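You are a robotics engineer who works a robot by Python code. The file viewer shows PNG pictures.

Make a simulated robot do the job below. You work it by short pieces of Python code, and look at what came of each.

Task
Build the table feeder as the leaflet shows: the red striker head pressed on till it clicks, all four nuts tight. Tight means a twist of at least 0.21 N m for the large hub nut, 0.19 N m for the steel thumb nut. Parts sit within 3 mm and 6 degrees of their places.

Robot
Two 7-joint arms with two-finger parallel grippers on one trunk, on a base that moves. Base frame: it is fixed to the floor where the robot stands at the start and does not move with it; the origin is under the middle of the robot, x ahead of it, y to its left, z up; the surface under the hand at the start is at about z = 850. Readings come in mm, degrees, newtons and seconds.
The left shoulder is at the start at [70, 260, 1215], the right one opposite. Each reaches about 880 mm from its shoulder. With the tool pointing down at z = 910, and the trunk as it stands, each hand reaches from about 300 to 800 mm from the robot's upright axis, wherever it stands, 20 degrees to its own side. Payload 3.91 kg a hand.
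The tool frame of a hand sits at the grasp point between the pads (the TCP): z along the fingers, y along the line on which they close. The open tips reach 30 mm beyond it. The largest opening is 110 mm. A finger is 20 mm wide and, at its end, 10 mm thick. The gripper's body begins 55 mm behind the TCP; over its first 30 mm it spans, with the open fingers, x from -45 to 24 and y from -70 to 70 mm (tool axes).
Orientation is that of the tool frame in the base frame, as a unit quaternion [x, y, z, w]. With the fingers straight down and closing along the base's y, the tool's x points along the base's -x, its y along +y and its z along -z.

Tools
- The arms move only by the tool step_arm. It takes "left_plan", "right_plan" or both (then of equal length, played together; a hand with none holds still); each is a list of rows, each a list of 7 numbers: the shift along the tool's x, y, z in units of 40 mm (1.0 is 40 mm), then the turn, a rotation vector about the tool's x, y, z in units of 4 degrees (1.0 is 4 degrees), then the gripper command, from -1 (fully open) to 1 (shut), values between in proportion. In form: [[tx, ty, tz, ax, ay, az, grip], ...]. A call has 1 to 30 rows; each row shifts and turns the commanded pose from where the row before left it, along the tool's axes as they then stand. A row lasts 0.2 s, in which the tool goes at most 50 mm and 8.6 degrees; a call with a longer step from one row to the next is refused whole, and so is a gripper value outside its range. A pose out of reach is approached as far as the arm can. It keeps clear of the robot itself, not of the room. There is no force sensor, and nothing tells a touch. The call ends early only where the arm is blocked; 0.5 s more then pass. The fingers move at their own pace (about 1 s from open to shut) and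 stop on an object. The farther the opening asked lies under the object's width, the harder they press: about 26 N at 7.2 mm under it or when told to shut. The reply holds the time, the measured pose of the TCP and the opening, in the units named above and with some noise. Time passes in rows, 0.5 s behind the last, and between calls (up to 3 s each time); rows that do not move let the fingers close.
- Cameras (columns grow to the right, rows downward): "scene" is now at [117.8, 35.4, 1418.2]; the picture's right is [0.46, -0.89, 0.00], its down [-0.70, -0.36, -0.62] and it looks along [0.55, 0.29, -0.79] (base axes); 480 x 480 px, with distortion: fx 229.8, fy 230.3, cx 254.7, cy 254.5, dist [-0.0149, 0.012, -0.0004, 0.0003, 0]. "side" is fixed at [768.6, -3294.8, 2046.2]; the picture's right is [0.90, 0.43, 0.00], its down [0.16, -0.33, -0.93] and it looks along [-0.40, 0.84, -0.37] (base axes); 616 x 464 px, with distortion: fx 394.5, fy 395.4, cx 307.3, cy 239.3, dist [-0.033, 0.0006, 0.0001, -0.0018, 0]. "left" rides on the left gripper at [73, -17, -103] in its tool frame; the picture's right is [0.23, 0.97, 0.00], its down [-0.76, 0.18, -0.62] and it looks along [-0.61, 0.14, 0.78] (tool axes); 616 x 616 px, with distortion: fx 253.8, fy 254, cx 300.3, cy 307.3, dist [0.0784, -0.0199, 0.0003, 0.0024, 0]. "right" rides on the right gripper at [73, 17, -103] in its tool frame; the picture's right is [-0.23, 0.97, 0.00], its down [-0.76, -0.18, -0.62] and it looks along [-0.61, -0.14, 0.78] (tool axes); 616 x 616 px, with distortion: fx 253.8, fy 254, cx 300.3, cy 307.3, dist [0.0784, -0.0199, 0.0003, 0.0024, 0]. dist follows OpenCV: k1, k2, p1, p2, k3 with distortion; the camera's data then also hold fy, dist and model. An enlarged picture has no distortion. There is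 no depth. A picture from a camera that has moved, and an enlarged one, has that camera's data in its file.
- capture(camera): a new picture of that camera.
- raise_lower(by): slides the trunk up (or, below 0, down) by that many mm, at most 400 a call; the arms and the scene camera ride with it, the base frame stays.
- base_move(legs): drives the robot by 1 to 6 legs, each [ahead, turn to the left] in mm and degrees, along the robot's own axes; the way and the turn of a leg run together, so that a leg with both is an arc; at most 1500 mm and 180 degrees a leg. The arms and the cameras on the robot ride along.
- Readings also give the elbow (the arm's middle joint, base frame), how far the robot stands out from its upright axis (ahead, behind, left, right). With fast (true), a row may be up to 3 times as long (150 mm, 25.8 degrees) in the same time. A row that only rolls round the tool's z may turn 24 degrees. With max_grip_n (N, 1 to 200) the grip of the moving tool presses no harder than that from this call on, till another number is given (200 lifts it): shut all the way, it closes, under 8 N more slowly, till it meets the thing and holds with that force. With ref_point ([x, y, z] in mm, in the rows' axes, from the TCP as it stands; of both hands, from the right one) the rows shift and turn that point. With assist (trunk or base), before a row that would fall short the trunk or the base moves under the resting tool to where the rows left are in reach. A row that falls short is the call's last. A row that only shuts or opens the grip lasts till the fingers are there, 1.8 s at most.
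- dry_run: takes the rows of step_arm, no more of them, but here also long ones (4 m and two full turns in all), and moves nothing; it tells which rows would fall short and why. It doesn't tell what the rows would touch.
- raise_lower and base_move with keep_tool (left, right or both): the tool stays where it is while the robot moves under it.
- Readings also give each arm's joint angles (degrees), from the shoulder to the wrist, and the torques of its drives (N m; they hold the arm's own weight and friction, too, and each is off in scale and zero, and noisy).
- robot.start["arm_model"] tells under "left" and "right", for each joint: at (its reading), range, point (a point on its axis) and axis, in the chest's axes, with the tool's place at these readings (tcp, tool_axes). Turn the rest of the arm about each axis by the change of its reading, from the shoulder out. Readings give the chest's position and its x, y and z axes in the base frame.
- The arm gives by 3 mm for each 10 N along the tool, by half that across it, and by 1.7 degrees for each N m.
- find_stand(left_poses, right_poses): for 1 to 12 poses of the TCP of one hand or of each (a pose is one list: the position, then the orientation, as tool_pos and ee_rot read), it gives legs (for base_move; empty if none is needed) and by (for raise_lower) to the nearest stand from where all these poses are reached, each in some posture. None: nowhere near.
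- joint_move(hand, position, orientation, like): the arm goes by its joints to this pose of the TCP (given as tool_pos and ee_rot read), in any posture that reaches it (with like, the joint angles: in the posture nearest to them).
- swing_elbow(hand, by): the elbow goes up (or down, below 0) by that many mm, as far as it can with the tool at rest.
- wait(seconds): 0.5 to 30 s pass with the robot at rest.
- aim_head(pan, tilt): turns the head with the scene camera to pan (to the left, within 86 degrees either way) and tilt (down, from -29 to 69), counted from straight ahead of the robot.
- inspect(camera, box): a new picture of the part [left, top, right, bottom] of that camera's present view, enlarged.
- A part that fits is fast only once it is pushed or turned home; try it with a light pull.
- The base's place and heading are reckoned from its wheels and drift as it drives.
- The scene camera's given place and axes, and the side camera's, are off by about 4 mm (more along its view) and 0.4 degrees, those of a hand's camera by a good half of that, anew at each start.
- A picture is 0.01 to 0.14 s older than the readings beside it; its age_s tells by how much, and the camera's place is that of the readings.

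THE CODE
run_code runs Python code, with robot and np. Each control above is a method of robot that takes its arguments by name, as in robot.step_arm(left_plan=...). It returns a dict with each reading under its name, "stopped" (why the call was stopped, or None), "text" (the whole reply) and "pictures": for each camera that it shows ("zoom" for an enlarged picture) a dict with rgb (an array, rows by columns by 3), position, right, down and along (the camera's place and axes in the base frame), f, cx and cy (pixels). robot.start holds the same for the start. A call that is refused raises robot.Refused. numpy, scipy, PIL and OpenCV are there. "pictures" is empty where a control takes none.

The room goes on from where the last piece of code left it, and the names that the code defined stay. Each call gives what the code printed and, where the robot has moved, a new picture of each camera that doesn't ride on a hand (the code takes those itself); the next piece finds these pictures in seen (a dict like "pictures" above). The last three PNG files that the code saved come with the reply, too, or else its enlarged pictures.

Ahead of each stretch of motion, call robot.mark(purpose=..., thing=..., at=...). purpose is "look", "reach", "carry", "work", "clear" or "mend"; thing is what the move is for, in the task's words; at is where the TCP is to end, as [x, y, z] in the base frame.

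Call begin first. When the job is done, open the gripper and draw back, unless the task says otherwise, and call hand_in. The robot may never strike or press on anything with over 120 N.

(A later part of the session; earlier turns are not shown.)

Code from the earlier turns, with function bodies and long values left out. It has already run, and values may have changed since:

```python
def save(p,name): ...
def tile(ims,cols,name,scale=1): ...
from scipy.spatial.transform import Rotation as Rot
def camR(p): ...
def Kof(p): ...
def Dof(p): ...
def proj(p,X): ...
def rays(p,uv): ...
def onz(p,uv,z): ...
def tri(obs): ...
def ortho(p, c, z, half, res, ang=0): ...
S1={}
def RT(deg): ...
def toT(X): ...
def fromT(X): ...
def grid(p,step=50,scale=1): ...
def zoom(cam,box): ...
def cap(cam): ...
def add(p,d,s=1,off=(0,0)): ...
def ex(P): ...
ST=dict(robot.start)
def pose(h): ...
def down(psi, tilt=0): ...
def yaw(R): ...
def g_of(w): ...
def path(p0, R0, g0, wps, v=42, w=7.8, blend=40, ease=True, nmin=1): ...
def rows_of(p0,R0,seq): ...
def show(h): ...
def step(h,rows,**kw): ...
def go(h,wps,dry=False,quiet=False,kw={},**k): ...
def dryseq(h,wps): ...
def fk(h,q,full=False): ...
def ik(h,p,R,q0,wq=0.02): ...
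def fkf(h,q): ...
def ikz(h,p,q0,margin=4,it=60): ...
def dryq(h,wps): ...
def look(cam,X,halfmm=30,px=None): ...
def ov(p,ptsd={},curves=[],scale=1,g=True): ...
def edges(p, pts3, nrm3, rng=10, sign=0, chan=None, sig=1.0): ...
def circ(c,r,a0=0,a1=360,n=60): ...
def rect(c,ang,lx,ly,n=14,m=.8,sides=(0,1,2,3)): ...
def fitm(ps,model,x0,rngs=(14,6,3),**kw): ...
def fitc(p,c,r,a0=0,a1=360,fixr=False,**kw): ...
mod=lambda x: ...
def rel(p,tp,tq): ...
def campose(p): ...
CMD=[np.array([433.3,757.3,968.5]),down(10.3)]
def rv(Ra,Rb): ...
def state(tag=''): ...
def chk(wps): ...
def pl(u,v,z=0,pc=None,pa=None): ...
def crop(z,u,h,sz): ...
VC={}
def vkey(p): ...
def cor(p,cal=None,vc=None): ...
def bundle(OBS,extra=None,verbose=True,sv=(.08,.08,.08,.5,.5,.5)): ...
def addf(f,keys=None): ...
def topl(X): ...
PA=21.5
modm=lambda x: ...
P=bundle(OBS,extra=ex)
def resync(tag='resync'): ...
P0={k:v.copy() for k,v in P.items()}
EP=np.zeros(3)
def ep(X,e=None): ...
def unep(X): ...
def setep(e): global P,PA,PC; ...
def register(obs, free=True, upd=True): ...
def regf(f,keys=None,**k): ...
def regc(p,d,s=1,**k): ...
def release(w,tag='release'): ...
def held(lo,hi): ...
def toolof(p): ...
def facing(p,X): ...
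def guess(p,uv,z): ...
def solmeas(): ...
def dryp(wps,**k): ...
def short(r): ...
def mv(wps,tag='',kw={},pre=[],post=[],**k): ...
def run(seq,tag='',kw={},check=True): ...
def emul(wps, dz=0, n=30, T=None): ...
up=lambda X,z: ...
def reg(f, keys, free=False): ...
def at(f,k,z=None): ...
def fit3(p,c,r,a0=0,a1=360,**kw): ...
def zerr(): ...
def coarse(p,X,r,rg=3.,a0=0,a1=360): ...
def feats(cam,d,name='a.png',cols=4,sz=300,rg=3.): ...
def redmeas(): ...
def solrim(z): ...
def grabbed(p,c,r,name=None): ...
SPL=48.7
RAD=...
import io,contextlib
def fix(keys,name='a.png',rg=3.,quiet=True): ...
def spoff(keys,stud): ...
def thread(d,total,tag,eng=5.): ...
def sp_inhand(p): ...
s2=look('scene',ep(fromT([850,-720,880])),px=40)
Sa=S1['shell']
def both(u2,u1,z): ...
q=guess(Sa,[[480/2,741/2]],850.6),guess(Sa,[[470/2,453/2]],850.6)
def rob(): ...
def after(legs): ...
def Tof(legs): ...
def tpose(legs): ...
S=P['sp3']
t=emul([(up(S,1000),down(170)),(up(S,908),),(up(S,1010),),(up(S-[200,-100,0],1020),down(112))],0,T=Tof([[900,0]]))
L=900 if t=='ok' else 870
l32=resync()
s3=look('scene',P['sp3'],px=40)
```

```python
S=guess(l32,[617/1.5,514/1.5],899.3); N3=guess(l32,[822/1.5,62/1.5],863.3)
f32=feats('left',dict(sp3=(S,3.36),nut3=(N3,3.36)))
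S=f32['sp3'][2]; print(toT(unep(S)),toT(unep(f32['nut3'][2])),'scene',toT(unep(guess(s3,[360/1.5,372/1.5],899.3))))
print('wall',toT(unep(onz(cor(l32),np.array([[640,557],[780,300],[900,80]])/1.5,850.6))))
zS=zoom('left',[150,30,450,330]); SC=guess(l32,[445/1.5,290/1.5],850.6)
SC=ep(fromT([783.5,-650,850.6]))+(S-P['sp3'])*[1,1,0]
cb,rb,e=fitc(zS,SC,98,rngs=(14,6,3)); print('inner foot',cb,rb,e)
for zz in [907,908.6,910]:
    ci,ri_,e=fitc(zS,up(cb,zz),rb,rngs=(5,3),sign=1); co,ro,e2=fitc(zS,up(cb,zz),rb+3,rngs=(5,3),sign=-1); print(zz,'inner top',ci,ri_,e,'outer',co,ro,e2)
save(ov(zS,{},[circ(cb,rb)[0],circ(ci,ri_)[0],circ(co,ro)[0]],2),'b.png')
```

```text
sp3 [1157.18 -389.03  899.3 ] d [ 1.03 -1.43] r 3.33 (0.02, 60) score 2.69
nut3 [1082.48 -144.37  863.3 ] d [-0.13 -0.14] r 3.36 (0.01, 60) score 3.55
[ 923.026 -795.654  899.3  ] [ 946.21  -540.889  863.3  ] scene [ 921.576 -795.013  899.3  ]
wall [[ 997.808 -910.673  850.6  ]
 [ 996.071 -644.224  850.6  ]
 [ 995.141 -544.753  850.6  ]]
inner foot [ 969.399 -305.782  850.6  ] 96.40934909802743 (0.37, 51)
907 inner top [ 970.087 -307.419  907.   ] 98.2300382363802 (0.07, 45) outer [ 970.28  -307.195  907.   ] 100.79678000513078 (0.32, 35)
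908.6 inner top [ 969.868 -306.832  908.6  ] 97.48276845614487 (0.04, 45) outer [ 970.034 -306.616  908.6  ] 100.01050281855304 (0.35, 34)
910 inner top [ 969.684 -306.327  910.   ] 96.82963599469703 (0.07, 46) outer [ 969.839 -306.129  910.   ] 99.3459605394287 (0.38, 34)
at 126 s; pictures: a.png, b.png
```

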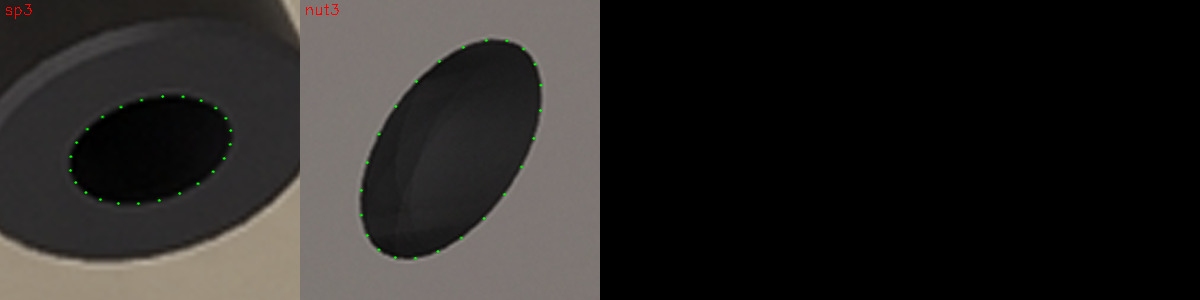

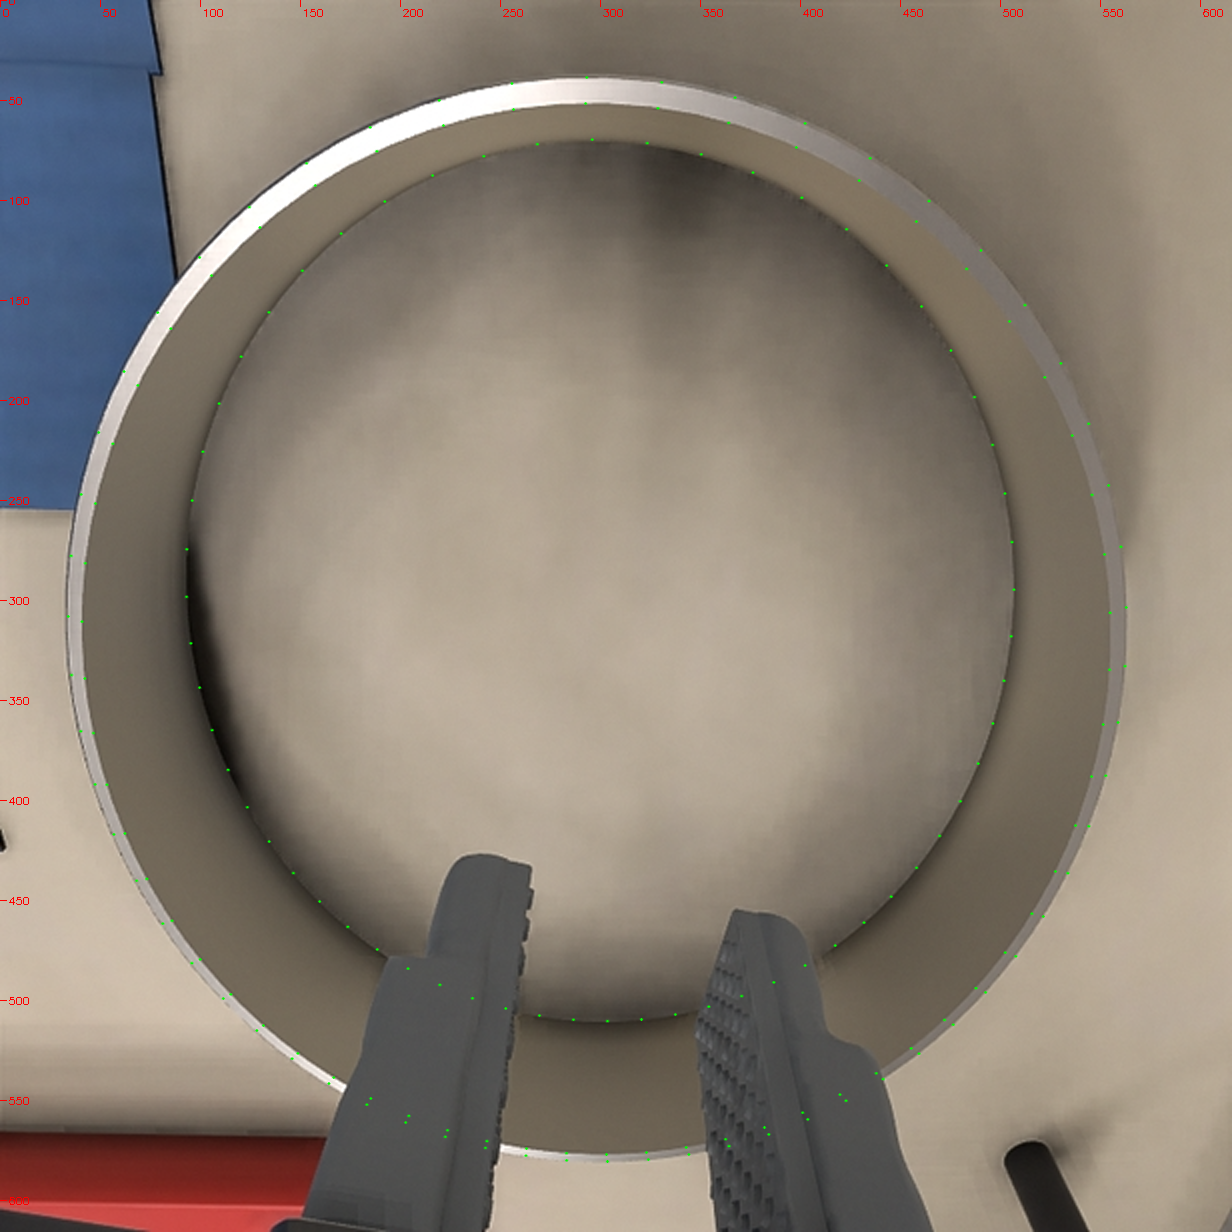

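```python
robot.mark(purpose='reach',thing='third black spacer',at=[S[0],S[1],908])
l33=mv([(up(S+[-42,0,0],1000),down(172),g_of(36)),(up(S,968),),(up(S,942),)],'spacer3 hover',blend=20)
f33=feats('left',dict(sp3=(S,3.36)),name='a.png')
z33=look('left',S-[0,0,25],25); c=f33['sp3'][2]
cf=fitc(z33,up(c,850.6),7.45,facing(z33,c)-70,facing(z33,c)+70,rngs=(8,3),fixr=True); print('foot',cf,'tool',toolof(l33)[0])
save(grid(l33,50,1.3),'b.png')
```

```text
spacer3 hover t 128.8 cmd [1157.2 -389.   942. ] 172.0 | read-cmd [ 1.8 -2.2  0. ] [-0.01 -0.11 -0.02] | cam-cmd [ 0.3 -2.2  1. ] [-0.07 -0.04 -0.12] | w 35.6 
    q [-55.5, 111.4, 1.4, 56.9, -44.0, 38.0, 129.8] tq [11.91, 12.84, 3.04, -4.09, -0.22, -0.04, -0.08] chest z 1253.0
sp3 [1156.24 -390.39  899.3 ] d [-0.94 -1.36] r 3.37 (0.05, 60) score 2.43
foot (array([1155.995, -390.51 ,  850.6  ]), 7.45, (0.01, 60)) tool [1157.454 -391.261  943.048]
at 129 s; pictures: scene, side, a.png, b.png
```

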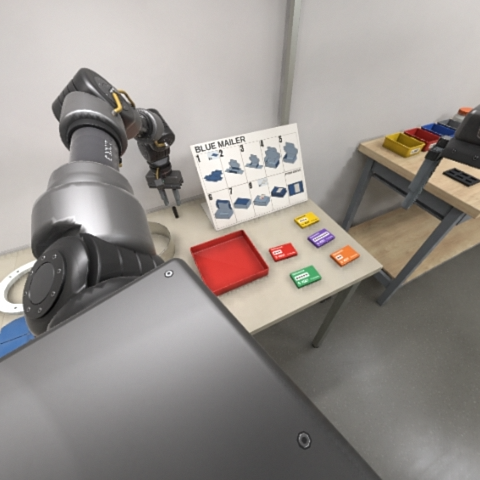

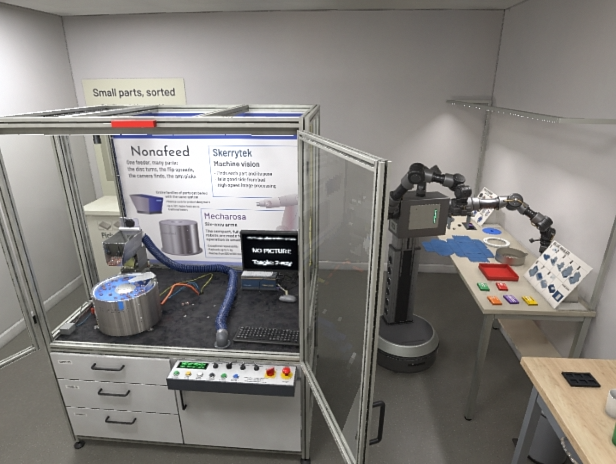

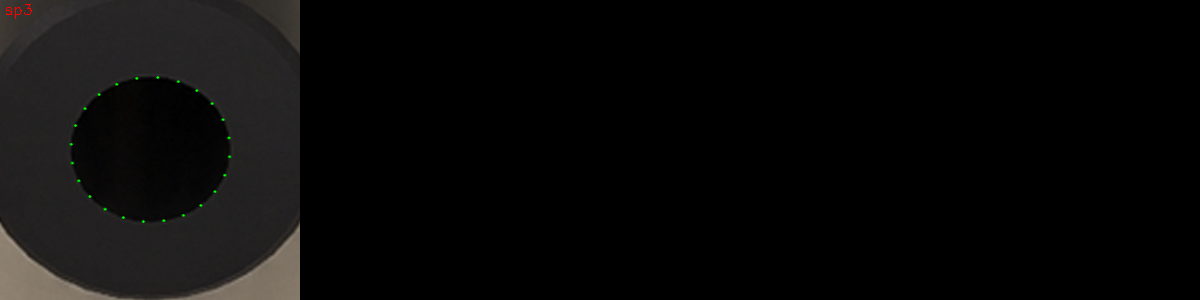

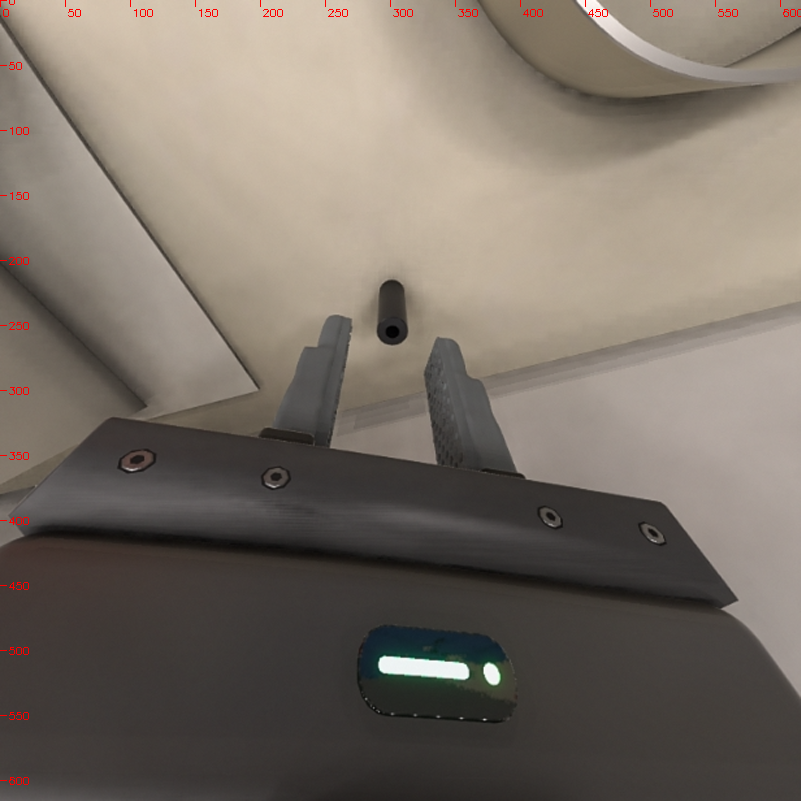

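```python
l34=mv([(CMD[0]+[-1.3,.85,908-CMD[0][2]],None,g_of(30))],'grip spacer3',v=18,post=[1]); held(12,16)
SPZ=908+1.0-899.3
top_t,ax_t=sp_inhand(l34)
hd=RT(rob()[1])[:,0]; LB=850
tq=up(P['Ftip']+LB*hd,1042)
robot.mark(purpose='carry',thing='third black spacer',at=[P['Ftip'][0],P['Ftip'][1],921])
mv([(up(CMD[0],985),),(up(CMD[0]+[-60,5,0],1020),),(tq,down(112))],'carry pose',blend=35)
ST.update(robot.base_move(legs=[[-LB,0]])); l35=resync()
save(ov(l35,{k:P[k] for k in ['Ltip','Rtip','Ftip','shaft','nut1','hub']},[],1.5),'a.png')
```

```text
grip spacer3 t 130.7 cmd [1155.9 -388.2  908. ] 172.0 | read-cmd [-0.6 -1.7  0.8] [ 0.    0.   -0.02] | cam-cmd [-0.1 -1.   0.6] [ 0.03 -0.01 -0.13] | w 13.5 
    q [-64.2, 110.8, 5.7, 55.8, -38.5, 37.5, 132.8] tq [11.76, 10.62, 2.24, -4.08, -0.09, 0.04, -0.06] chest z 1253.0
dz 1.2 mismatch 0.17 r 3.355 (0.01, 60) (0.01, 60)
top [-0.564 -0.194  8.5  ] bot [-0.404 -0.29  57.2  ]
carry pose t 133.8 cmd [ 818.3 -260.8 1042. ] 112.0 | read-cmd [ 0.9 -1.6  0.9] [-0.19  0.13  0.02] | cam-cmd [-0.6 -1.8  2.3] [-0.12  0.24 -0.07] | w 13.5 
    q [31.9, 142.8, -88.8, 130.4, -33.3, 11.2, 68.8] tq [-4.72, 14.01, 3.31, -1.53, -0.17, -0.05, -0.05] chest z 1254.5
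robot [-206.9, 79.3, -52.7] T [-163.  150.] stop None
resync t 138.5 cmd [ 304.1  415.1 1043. ] 112.1 | read-cmd [0.8 0.2 0.5] [-0.07  0.    0.03] | cam-cmd [-0.8 -0.2  1.3] [ 0.07 -0.   -0.03] | w 13.5 
    q [31.9, 142.8, -88.7, 130.4, -33.3, 11.2, 68.9] tq [-5.54, 13.22, 3.62, -1.38, -0.19, 0.03, -0.02] chest z 1254.7
at 139 s; pictures: scene, side, b.png, a.png
```

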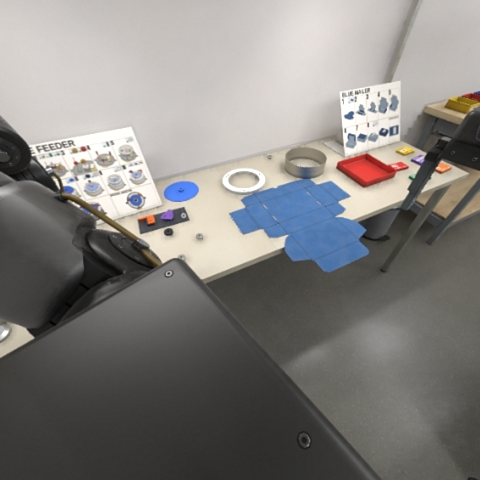

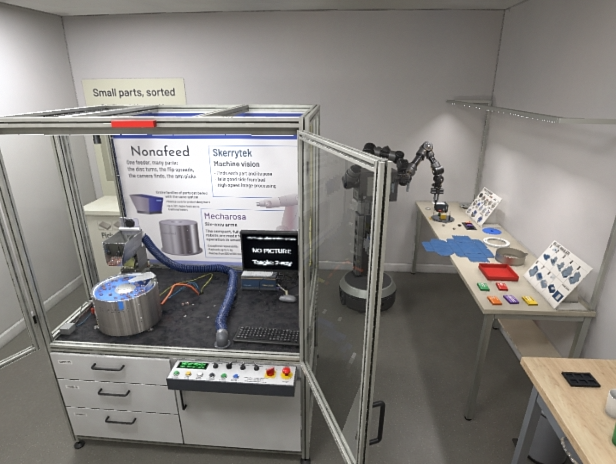

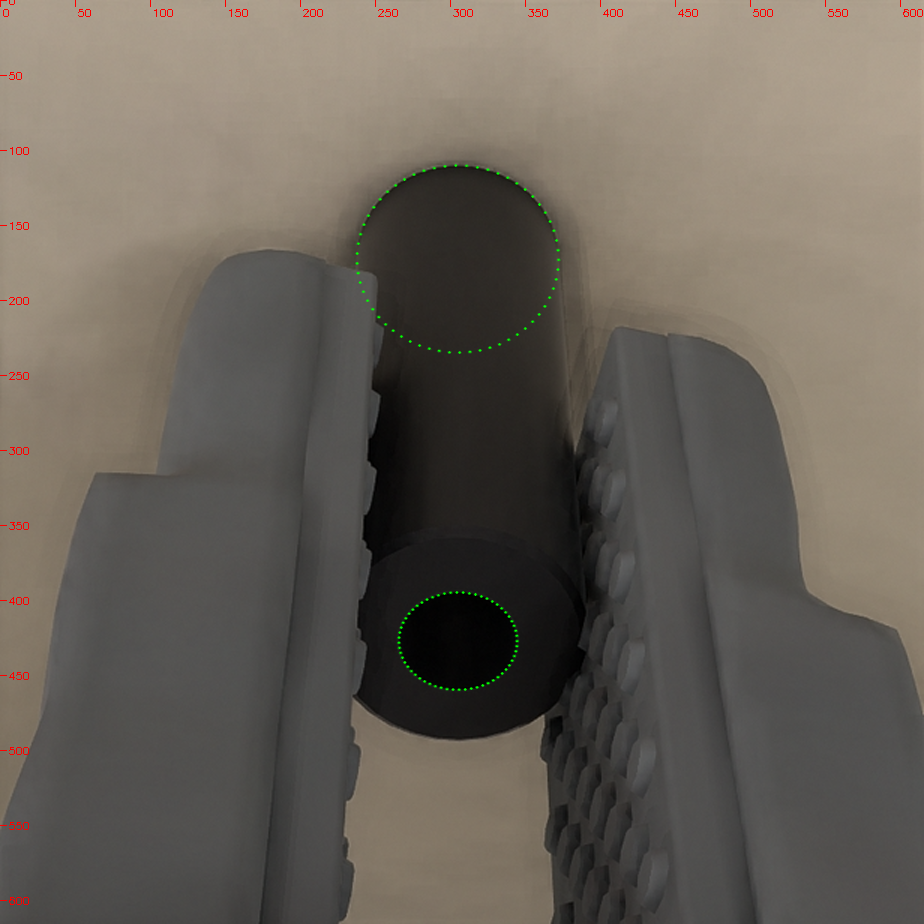

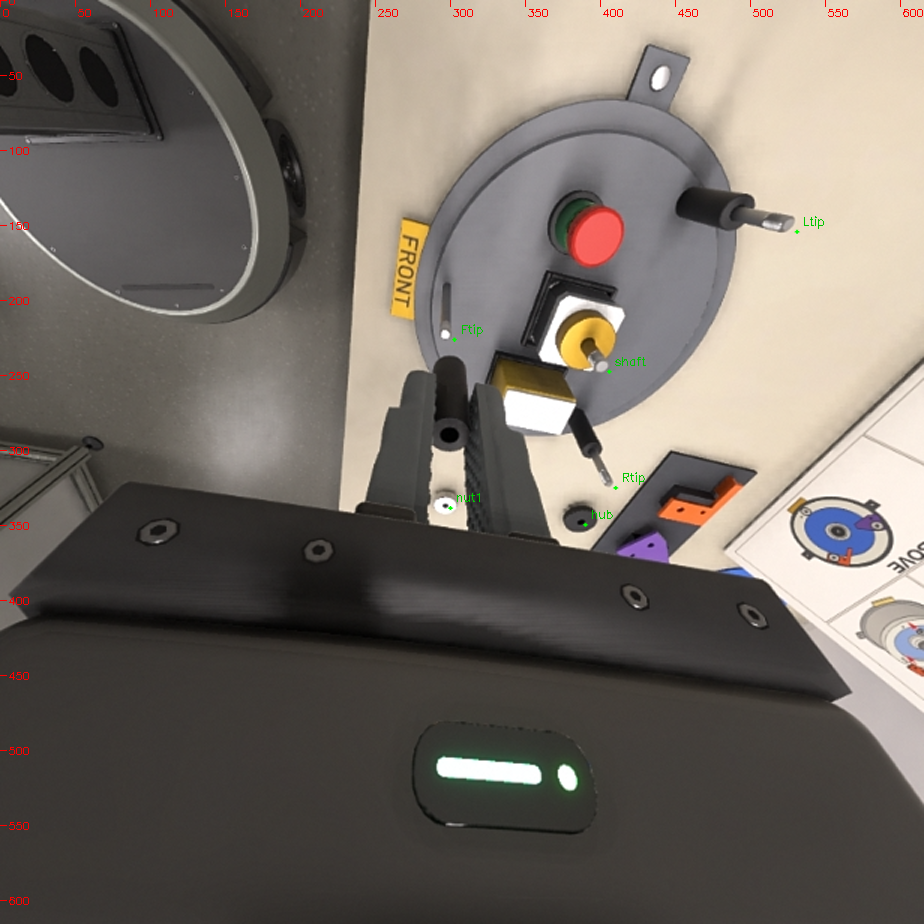

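```python
def refix(p,clicks,keys,s=1.5):
    regc(p,clicks,s); VC.pop(vkey(p),None)
    b=io.StringIO()
    with contextlib.redirect_stdout(b): f=feats('left',{k:(P[k],)+RAD[k] for k in keys},rg=2.5)
    sc_={l.split()[0]:float(l.split()[-1]) for l in b.getvalue().splitlines() if 'score' in l}; good=[k for k in keys if sc_.get(k,0)>1.5]; print(good)
    regf(f,good); return f
f35=refix(l35,dict(Ltip=(784,223),Ftip=(445,335),Rtip=(609,483),shaft=(601,367),nut1=(445,506),hub=(581,521)),['Ltip','Ftip','Rtip','shaft','nut1','hub','Lscrew'])
tp,tR=toolof(l35); d=P['Ftip']-(tp+tR.apply(top_t-SPL*ax_t)); print(d@RT(PA))
mv([(CMD[0]+d*[1,1,0]+[0,0,-12],),(CMD[0]+d*[1,1,0]+[0,0,d[2]+2.5],)],'at stud',v=10,blend=4)
d=spoff(['Ltip','Rtip','shaft','nut1','hub'],'Ftip')
```

```text
EP [-7.92  2.26  0.91] view [ 0.02 -0.03 -0.    0.    0.    0.74] res [1.  0.8 0.5 0.8 0.7 0.6]
['Ltip', 'Ftip', 'Rtip', 'shaft', 'nut1', 'hub', 'Lscrew']
EP [-7.27  2.64  0.62] view [-0.01 -0.12  0.   -0.   -0.   -0.19] res [1.3 0.2 0.3 1.3 0.5 0.5 1.2]
[ -2.856   2.496 -36.247]
at stud t 139.9 cmd [ 300.6  416.3 1009.3] 112.1 | read-cmd [-0.6  2.5 -0.4] [-0.14 -0.09  0.03] | cam-cmd [-1.6  0.2  0.2] [-0.03 -0.01 -0.11] | w 13.5 
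    q [34.4, 138.3, -93.7, 129.9, -32.0, 5.8, 68.1] tq [-4.69, 14.55, 3.4, -0.55, -0.06, 0.03, -0.13] chest z 1255.7
Ltip [390.11 531.76 950.67] d [-0.95 -1.41] r 1.98 (0.23, 53) score 2.20
Rtip [445.55 394.26 950.67] d [-1.6  -0.91] r 1.98 (0.22, 48) score 1.83
shaft [378.63 447.43 947.5 ] d [-1.08 -0.88] r 2.98 (0.23, 55) score 2.24
nut1 [416.2  245.96 863.26] d [-2.85  3.38] r 3.44 (0.4, 30) score 0.17
hub [547.67 305.24 863.38] d [-2.1  -0.68] r 4.24 (0.15, 32) score 1.07

view [ 0.01 -0.01  0.14  0.54  0.89  0.79] res [0.1 0.6 0.6]
to stud [-0.03 -1.3  -2.35]
at 140 s; pictures: scene, side, a.png
```

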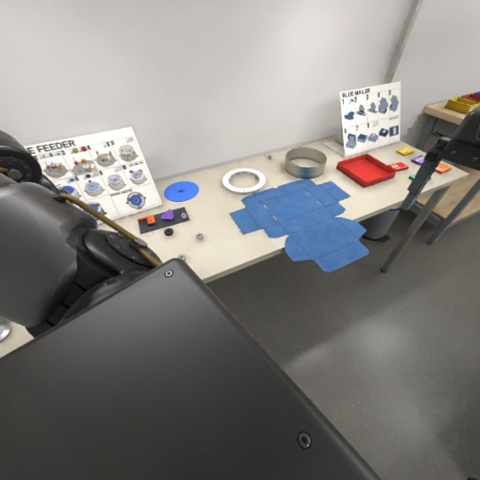

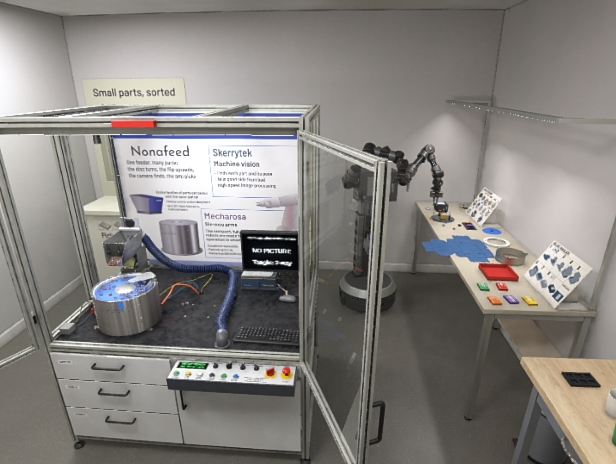

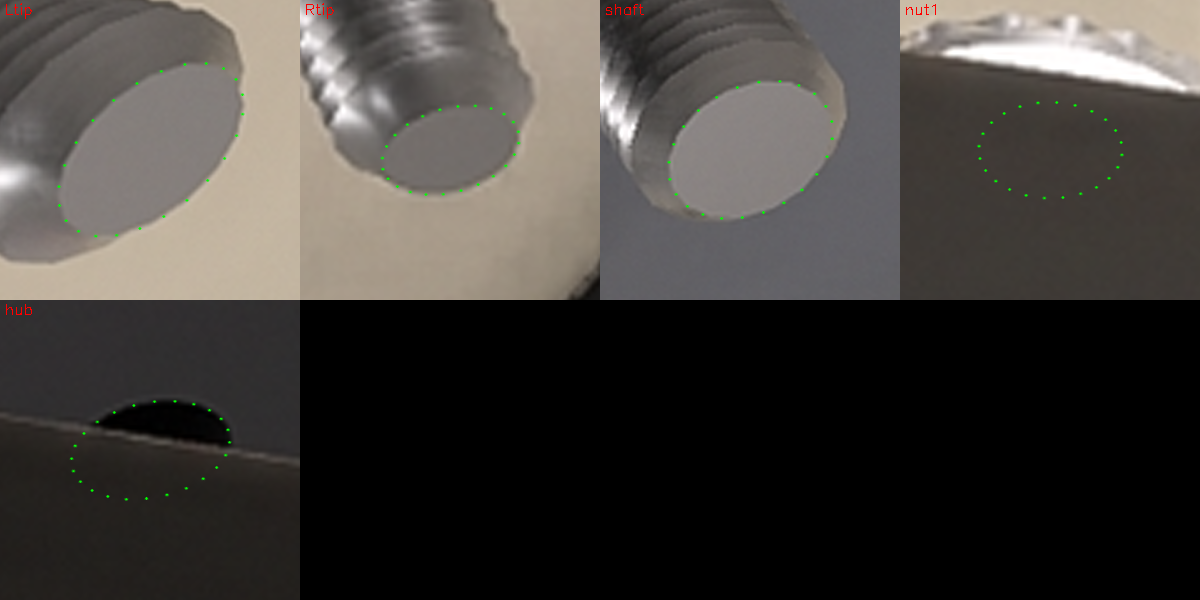

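```python
mv([(CMD[0]+d*[1,1,0]+[0,0,-1],)],'at stud',v=4)
d=spoff(['Ltip','Rtip','shaft','Lscrew'],'Ftip')
l36=thread(d,86.7,'spacer3'); print('zerr',zerr())
save(grid(l36,50,1.5),'b.png')
```

```text
at stud t 140.5 cmd [ 301.   415.1 1008.3] 112.1 | read-cmd [-1.5  0.8 -0.4] [-0.14 -0.09  0.03] | cam-cmd [0.2 1.2 0.4] [-0.07 -0.    0.04] | w 13.5 
    q [34.4, 138.0, -93.6, 130.0, -32.0, 5.5, 68.3] tq [-5.6, 13.11, 3.86, -0.38, -0.09, 0.01, -0.04] chest z 1255.7
view [ 0.06 -0.1  -0.1  -1.77  0.18 -0.03] res [1.2 0.2 1.8 1.6]
to stud [ 0.17 -0.46 -0.77]
spacer3 started t 141.2 cmd [ 301.3  414.8 1002.5] 112.1 | read-cmd [-1.   1.4  1.2] [-0.07  0.    0.12] | cam-cmd [-1.3  1.   2.4] [ 0.07  0.04 -0.  ] | w 13.5 
    q [34.4, 137.4, -93.9, 130.0, -32.0, 4.9, 68.6] tq [-4.02, 13.18, 3.85, -0.84, 0.36, 0.21, -0.11] chest z 1255.7
zerr 0.024664798109029107 1.8023391730667981
spacer3 down t 142.8 cmd [301.3 414.8 920.8] 112.1 | read-cmd [-0.6  1.8  0.2] [-0.14 -0.09  0.03] | cam-cmd [-1.1  2.2  0.9] [-0.   -0.06 -0.09] | w 13.4 
    q [40.1, 125.5, -106.3, 125.1, -26.6, -4.6, 66.8] tq [-2.73, 11.47, 3.79, 0.75, 0.96, 0.03, -0.09] chest z 1255.2
zerr 0.5766978284024162
at 143 s; pictures: scene, side, a.png, b.png
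```

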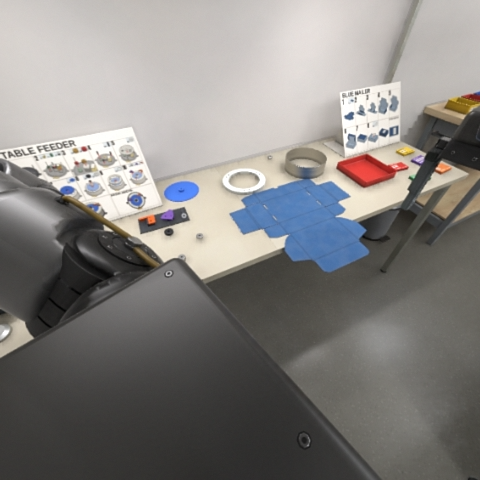

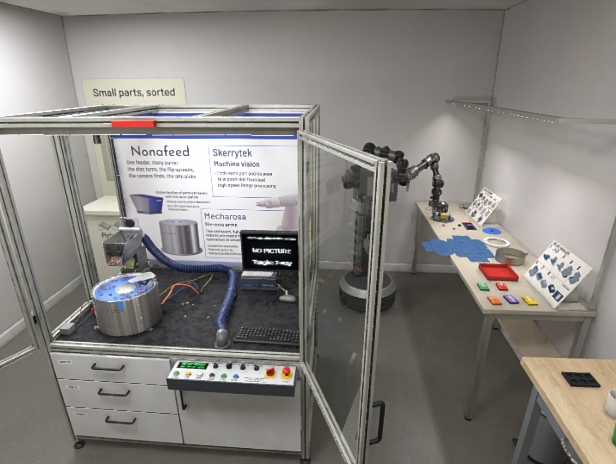

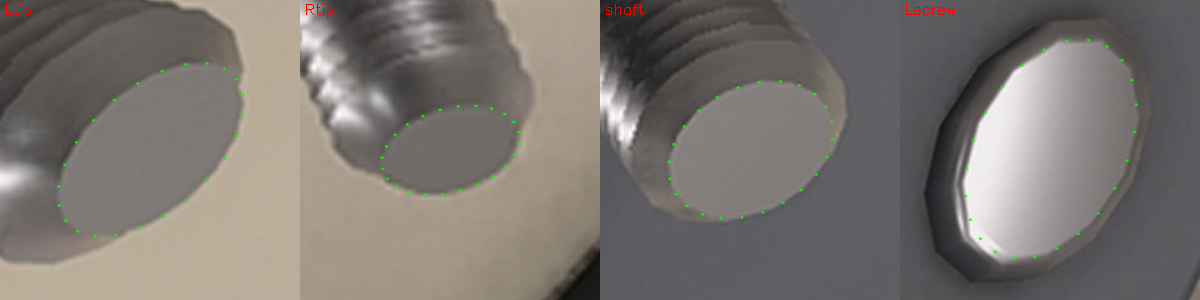

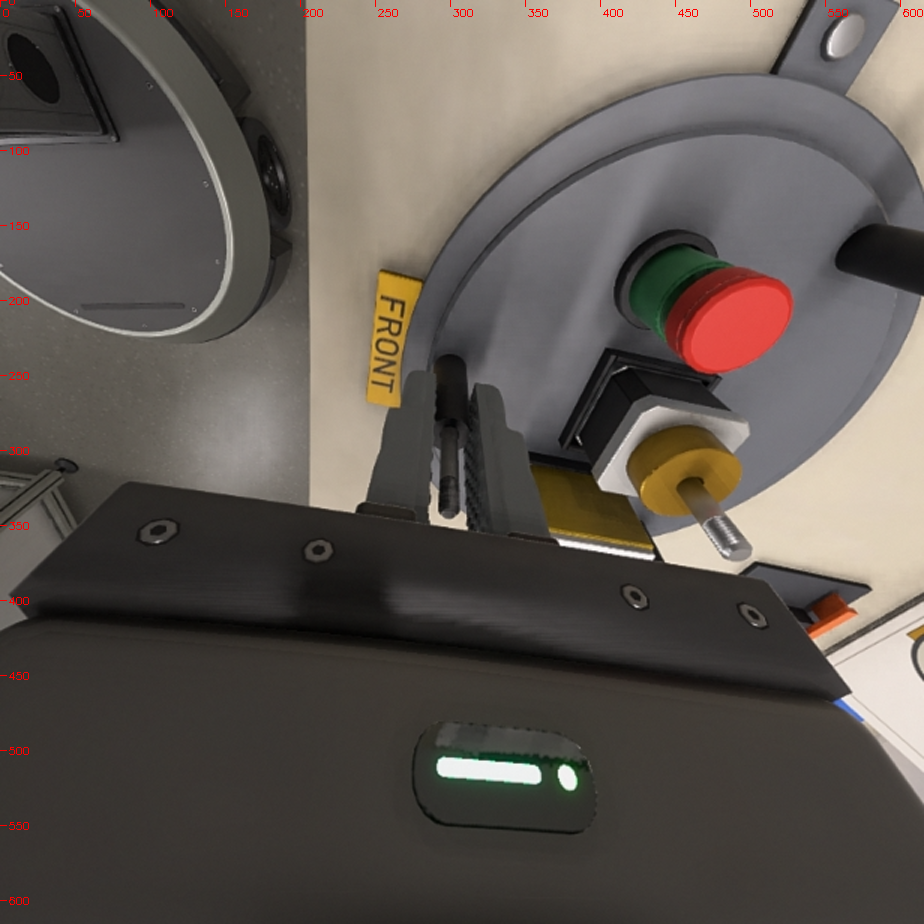

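```python
robot.mark(purpose='clear',thing='third black spacer',at=[301,415,1015])
release(26)
l37=mv([(up(CMD[0],1015),None,g_of(40))],'up',v=36)
f,_=fix(['Ltip','Rtip','Ftip','shaft','Lscrew'])
zp=zoom('left',[260,30,520,290]); save(grid(zp,50,2),'b.png')
for nm,r0,z0 in [('outer',110,8),('boss',96,13.2)]:
    for a0,a1 in [(PA+95,PA+165)]:
        x,e=fitm(zp,lambda x:circ(pl(0,0,z0),x[0],a0,a1),[r0],rngs=(5,3)); print(nm,x,e)
DC=P['dcen']; DA=np.mean([np.degrees(np.arctan2(*(P[k]-DC)[1::-1]))-a_ for k,a_ in [('dA',-60-0),('dC',60)]]+[np.degrees(np.arctan2(*(P['dB']-DC)[1::-1]))-180]); print([np.degrees(np.arctan2(*(P[k]-DC)[1::-1])) for k in ['dA','dB','dC']],DA)
def legs_to(a,b,phi,back=True):
    p,h=rob(); t=ep(fromT([a,b,0]))*[1,1,0]-p; dirn=np.degrees(np.arctan2(t[1],t[0]))+(180 if back else 0); w=lambda x:(x+180)%360-180
    return [[0,float(w(dirn-h))],[float(np.linalg.norm(t))*(-1 if back else 1),0],[0,float(w(phi+PA-dirn))]]
GD=DC+RT(DA)@np.array([-18,1.5,0]); GP=pl(-18,1.5,0)
for st in [(3,448,-68),(10,470,-66),(20,480,-70),(0,480,-70),(15,500,-70)]:
    lg=legs_to(*st)
    for dz in [-110,-80,-50]:
        print(st,dz,emul([(up(GD,985),down(DA)),(up(GD,901),),(up(GD,990),),(ep(fromT([650,520,1010])),down(DA+35)),(up(GP,1010),down(PA)),(up(GP,945),),(up(GP,1010),)],dz,T=Tof(lg)))
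```

```text
release t 143.7 cmd [301.3 414.8 920.8] 112.1 | read-cmd [ 0.6 -0.1 -0.2] [-0.2  -0.19  0.03] | cam-cmd [ 0.3  0.5 -0.2] [-0.07 -0.04 -0.11] | w 26.1 
    q [40.2, 125.3, -106.3, 125.1, -26.5, -4.7, 66.9] tq [-5.06, 14.3, 2.75, 0.91, -0.08, 0.06, -0.12] chest z 1255.1
up t 145.5 cmd [ 301.3  414.8 1015. ] 112.1 | read-cmd [-0.7  1.9  1.2] [ 0.02 -0.06  0.12] | cam-cmd [-2.   2.1  1.6] [ 0.15  0.01 -0.02] | w 40.0 
    q [33.1, 139.1, -92.7, 130.5, -31.7, 6.4, 68.7] tq [-5.58, 13.41, 3.3, -1.38, -0.12, -0.04, -0.07] chest z 1253.3
view [-0.01 -0.12  0.   -0.82 -1.46 -0.27] res [1.3 0.5 0.3 1.6 1.5]
outer [109.524] (0.96, 24)
boss [94.508] (0.12, 60)
[np.float64(-107.64419888650399), np.float64(131.78087887930482), np.float64(12.321096885849538)] -47.84740770711654
(3, 448, -68) -110 ok
(3, 448, -68) -80 ok
(3, 448, -68) -50 ok
(10, 470, -66) -110 ok
(10, 470, -66) -80 ok
(10, 470, -66) -50 ok
(20, 480, -70) -110 ok
(20, 480, -70) -80 ok
(20, 480, -70) -50 ok
(0, 480, -70) -110 ok
(0, 480, -70) -80 ok
(0, 480, -70) -50 ok
(15, 500, -70) -110 ok
(15, 500, -70) -80 ok
(15, 500, -70) -50 ok
at 145 s; pictures: scene, side, a.png, b.png
```

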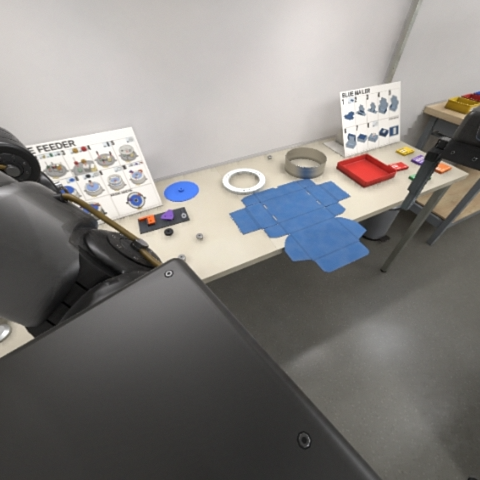

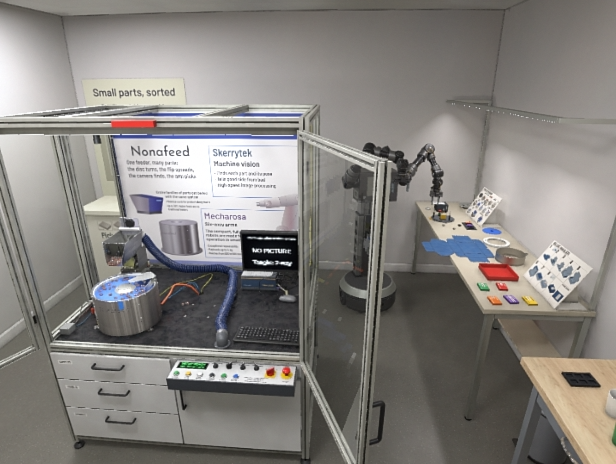

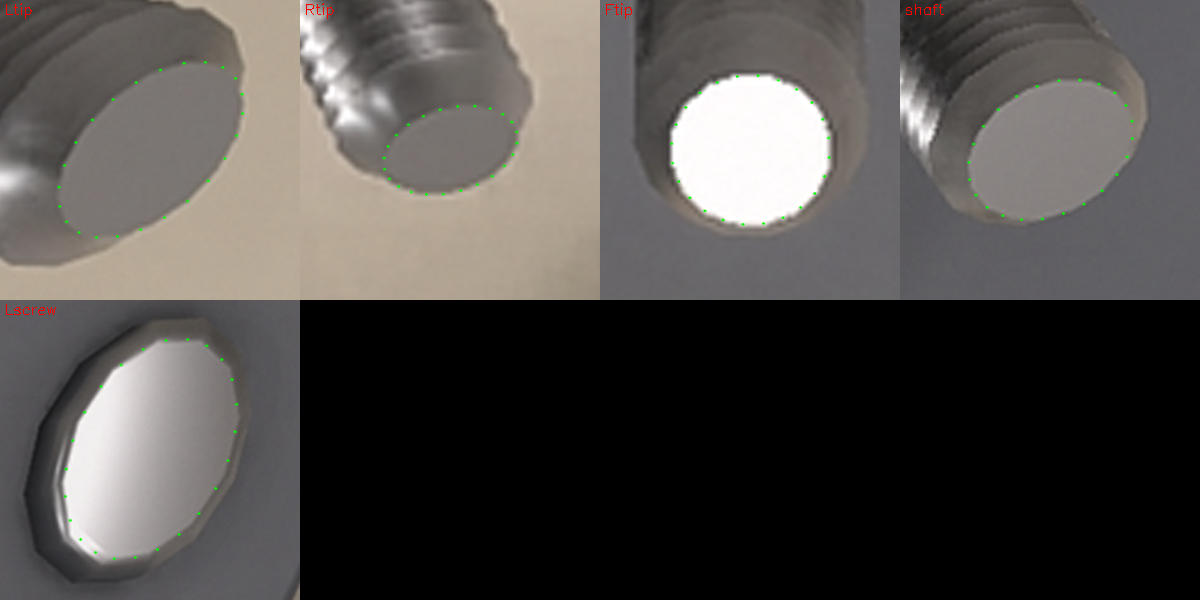

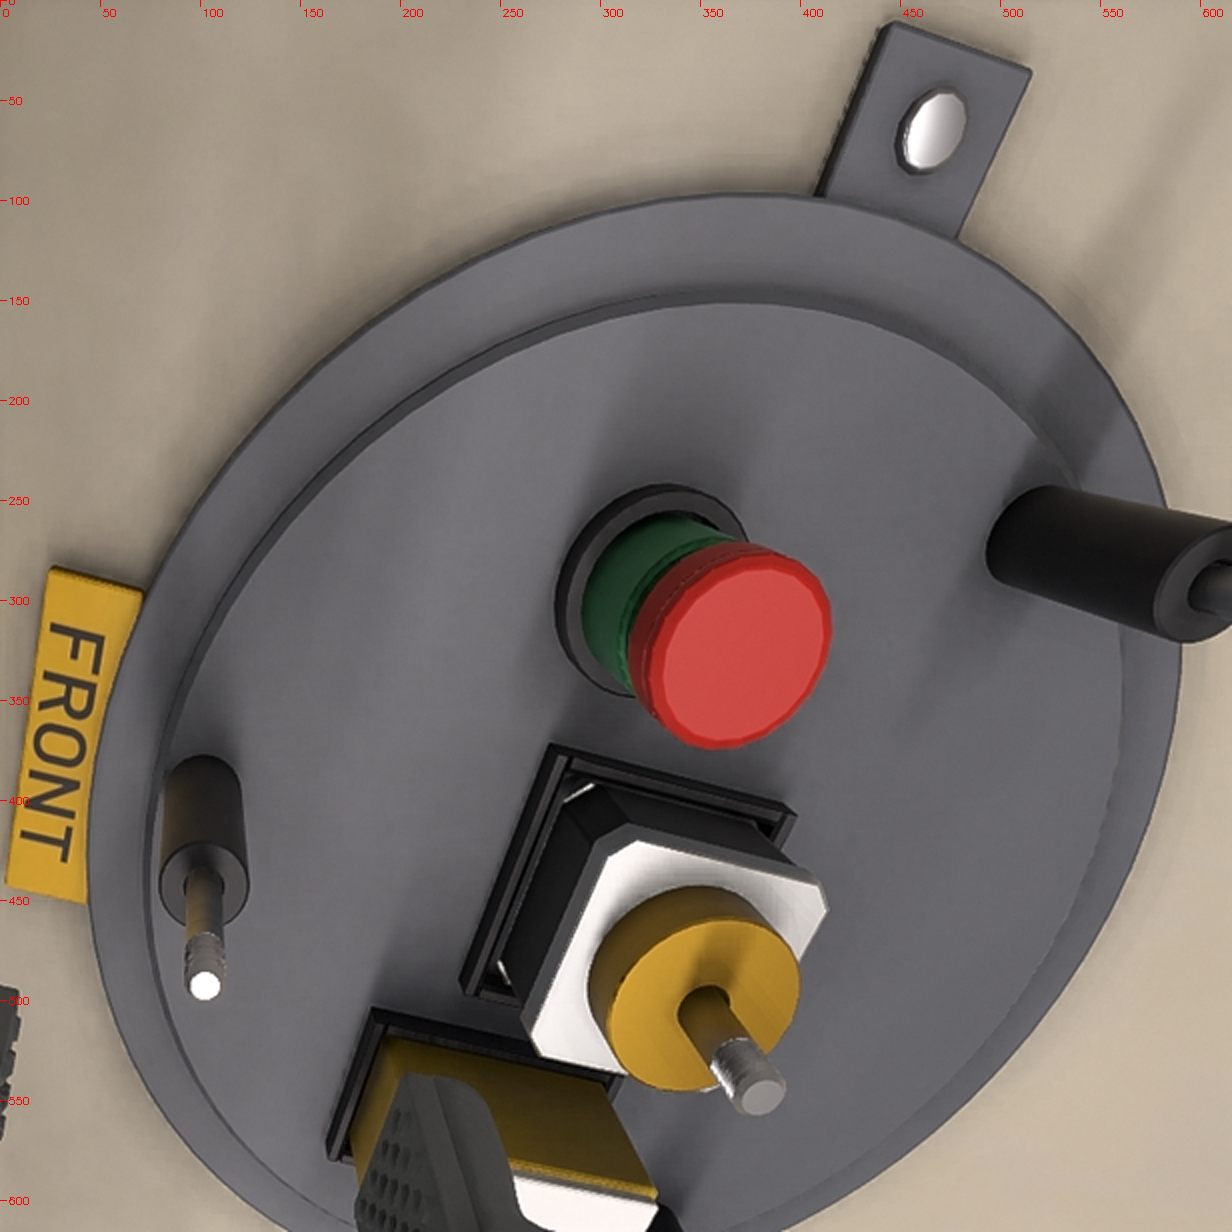

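```python
lg=legs_to(8,470,-69); print(lg,tpose(lg))
W_=[(up(GD,985),down(DA)),(up(GD,901),),(up(GD,990),),(ep(fromT([650,520,1010])),down(DA+35)),(up(GP,1010),down(PA)),(up(GP,945),),(up(GP,1010),)]
for dz in [0,-25,-50]: print(dz,emul(W_,dz,T=Tof(lg)))
robot.mark(purpose='reach',thing='grey deck plate',at=[GD[0],GD[1],901])
ST.update(robot.base_move(legs=lg)); l38=resync()
save(ov(l38,{k:P[k] for k in ['Ltip','Rtip','Ftip','shaft','cone','labFR','labBR','labFL','Lscrew','dA','dB','dC']},[],1.5),'a.png')
```

```text
[[0, -42.74034511920337], [-359.04487857664196, 0], [0, 48.55819859281246]] (array([  8., 470.]), np.float64(-69.0), 'shoulder', array([276., 497.]))
0 ok
-25 ok
-50 ok
robot [-167.5, 433.7, -47.2] T [  4. 465.] stop None
resync t 152.1 cmd [ 299.8  815.3 1016.2] 117.6 | read-cmd [0.8 0.4 1.8] [-0.03  0.06 -0.08] | cam-cmd [-0.8 -0.4 -0. ] [ 0.03 -0.06  0.08] | w 40.0 
    q [34.1, 139.2, -92.5, 130.5, -32.7, 6.4, 68.6] tq [-5.63, 12.96, 3.58, -0.66, -0.22, 0.14, -0.06] chest z 1254.2
at 152 s; pictures: scene, side, a.png
```

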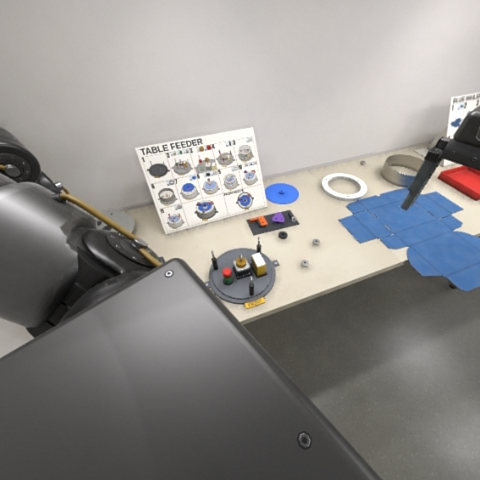

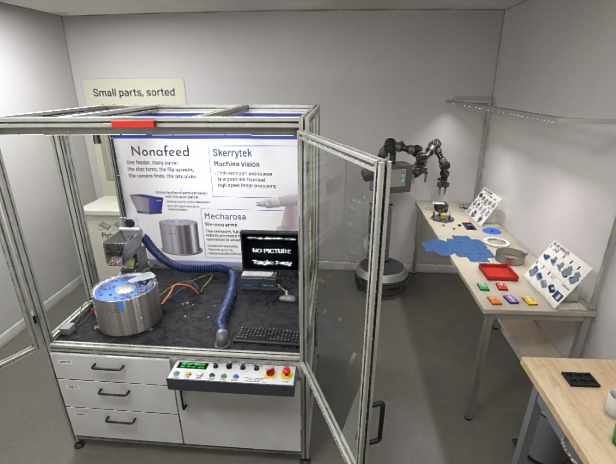

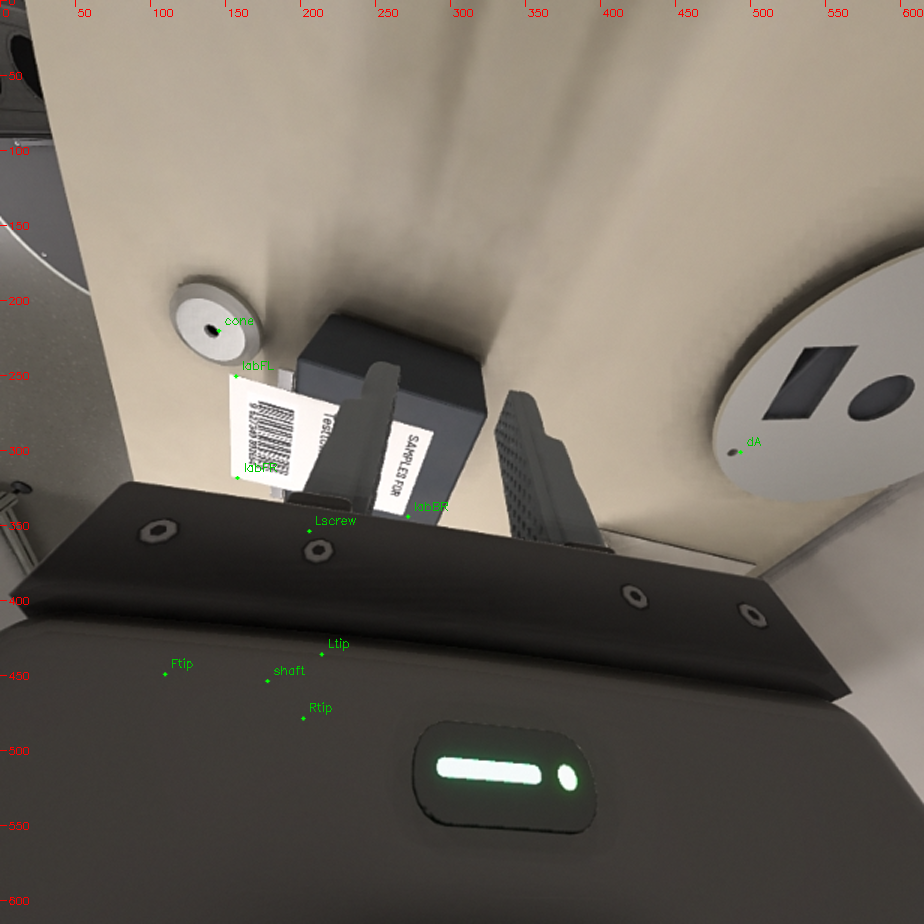

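```python
RAD.update(dA=(3.5,{}),dB=(3.5,{}),dC=(3.5,{}))
f38=refix(l38,dict(cone=(211,331),dA=(733,452),labFL=(229,374),labFR=(231,477)),['cone','dA'])
s38=look('scene',pl(0,0,60),110); save(ov(s38,{k:P[k] for k in ['Ltip','Rtip','Ftip','shaft','Lscrew','Rscrew']},[],2),'b.png')
DC=P['dcen']; DA=PA-70.0; GD=DC+RT(DA)@np.array([-18,1.5,0]); print(GD,DA)
robot.mark(purpose='reach',thing='grey deck plate',at=[GD[0],GD[1],901])
l39=mv([(up((CMD[0]+GD)/2,1005),down(35),g_of(70)),(up(GD,975),down(DA),g_of(91)),(up(GD,932),)],'deck hover',blend=40)
save(ov(l39,{k:P[k] for k in ['dA','dB','dC','dcen','drFL','drFR','drBL','drBR']},[],1.5),'c.png')
```

```text
EP [-10.94  -0.25   0.49] view [ 0.01 -0.01  0.    0.    0.    0.37] res [1.2 0.3 1.1 0.3]
['cone', 'dA']
EP [-10.46  -1.16   0.6 ] view [ 0.   -0.   -0.   -0.    0.    0.11] res [0. 0.]
[547.043 969.291 875.552] -47.89517948469107
deck hover t 157.6 cmd [547.  969.3 932. ] -47.9 | read-cmd [ 0.8  0.4 -2.3] [-0.22  0.35 -0.37] | cam-cmd [ 0.5 -0.5 -0.9] [-0.23  0.23 -0.4 ] | w 91.3 
    q [-7.5, 101.6, -80.5, 52.3, -2.7, 49.5, -91.0] tq [1.64, 26.71, -0.25, -5.54, -0.08, -0.08, -0.01] chest z 1254.3
at 158 s; pictures: scene, side, a.png, b.png, c.png
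```

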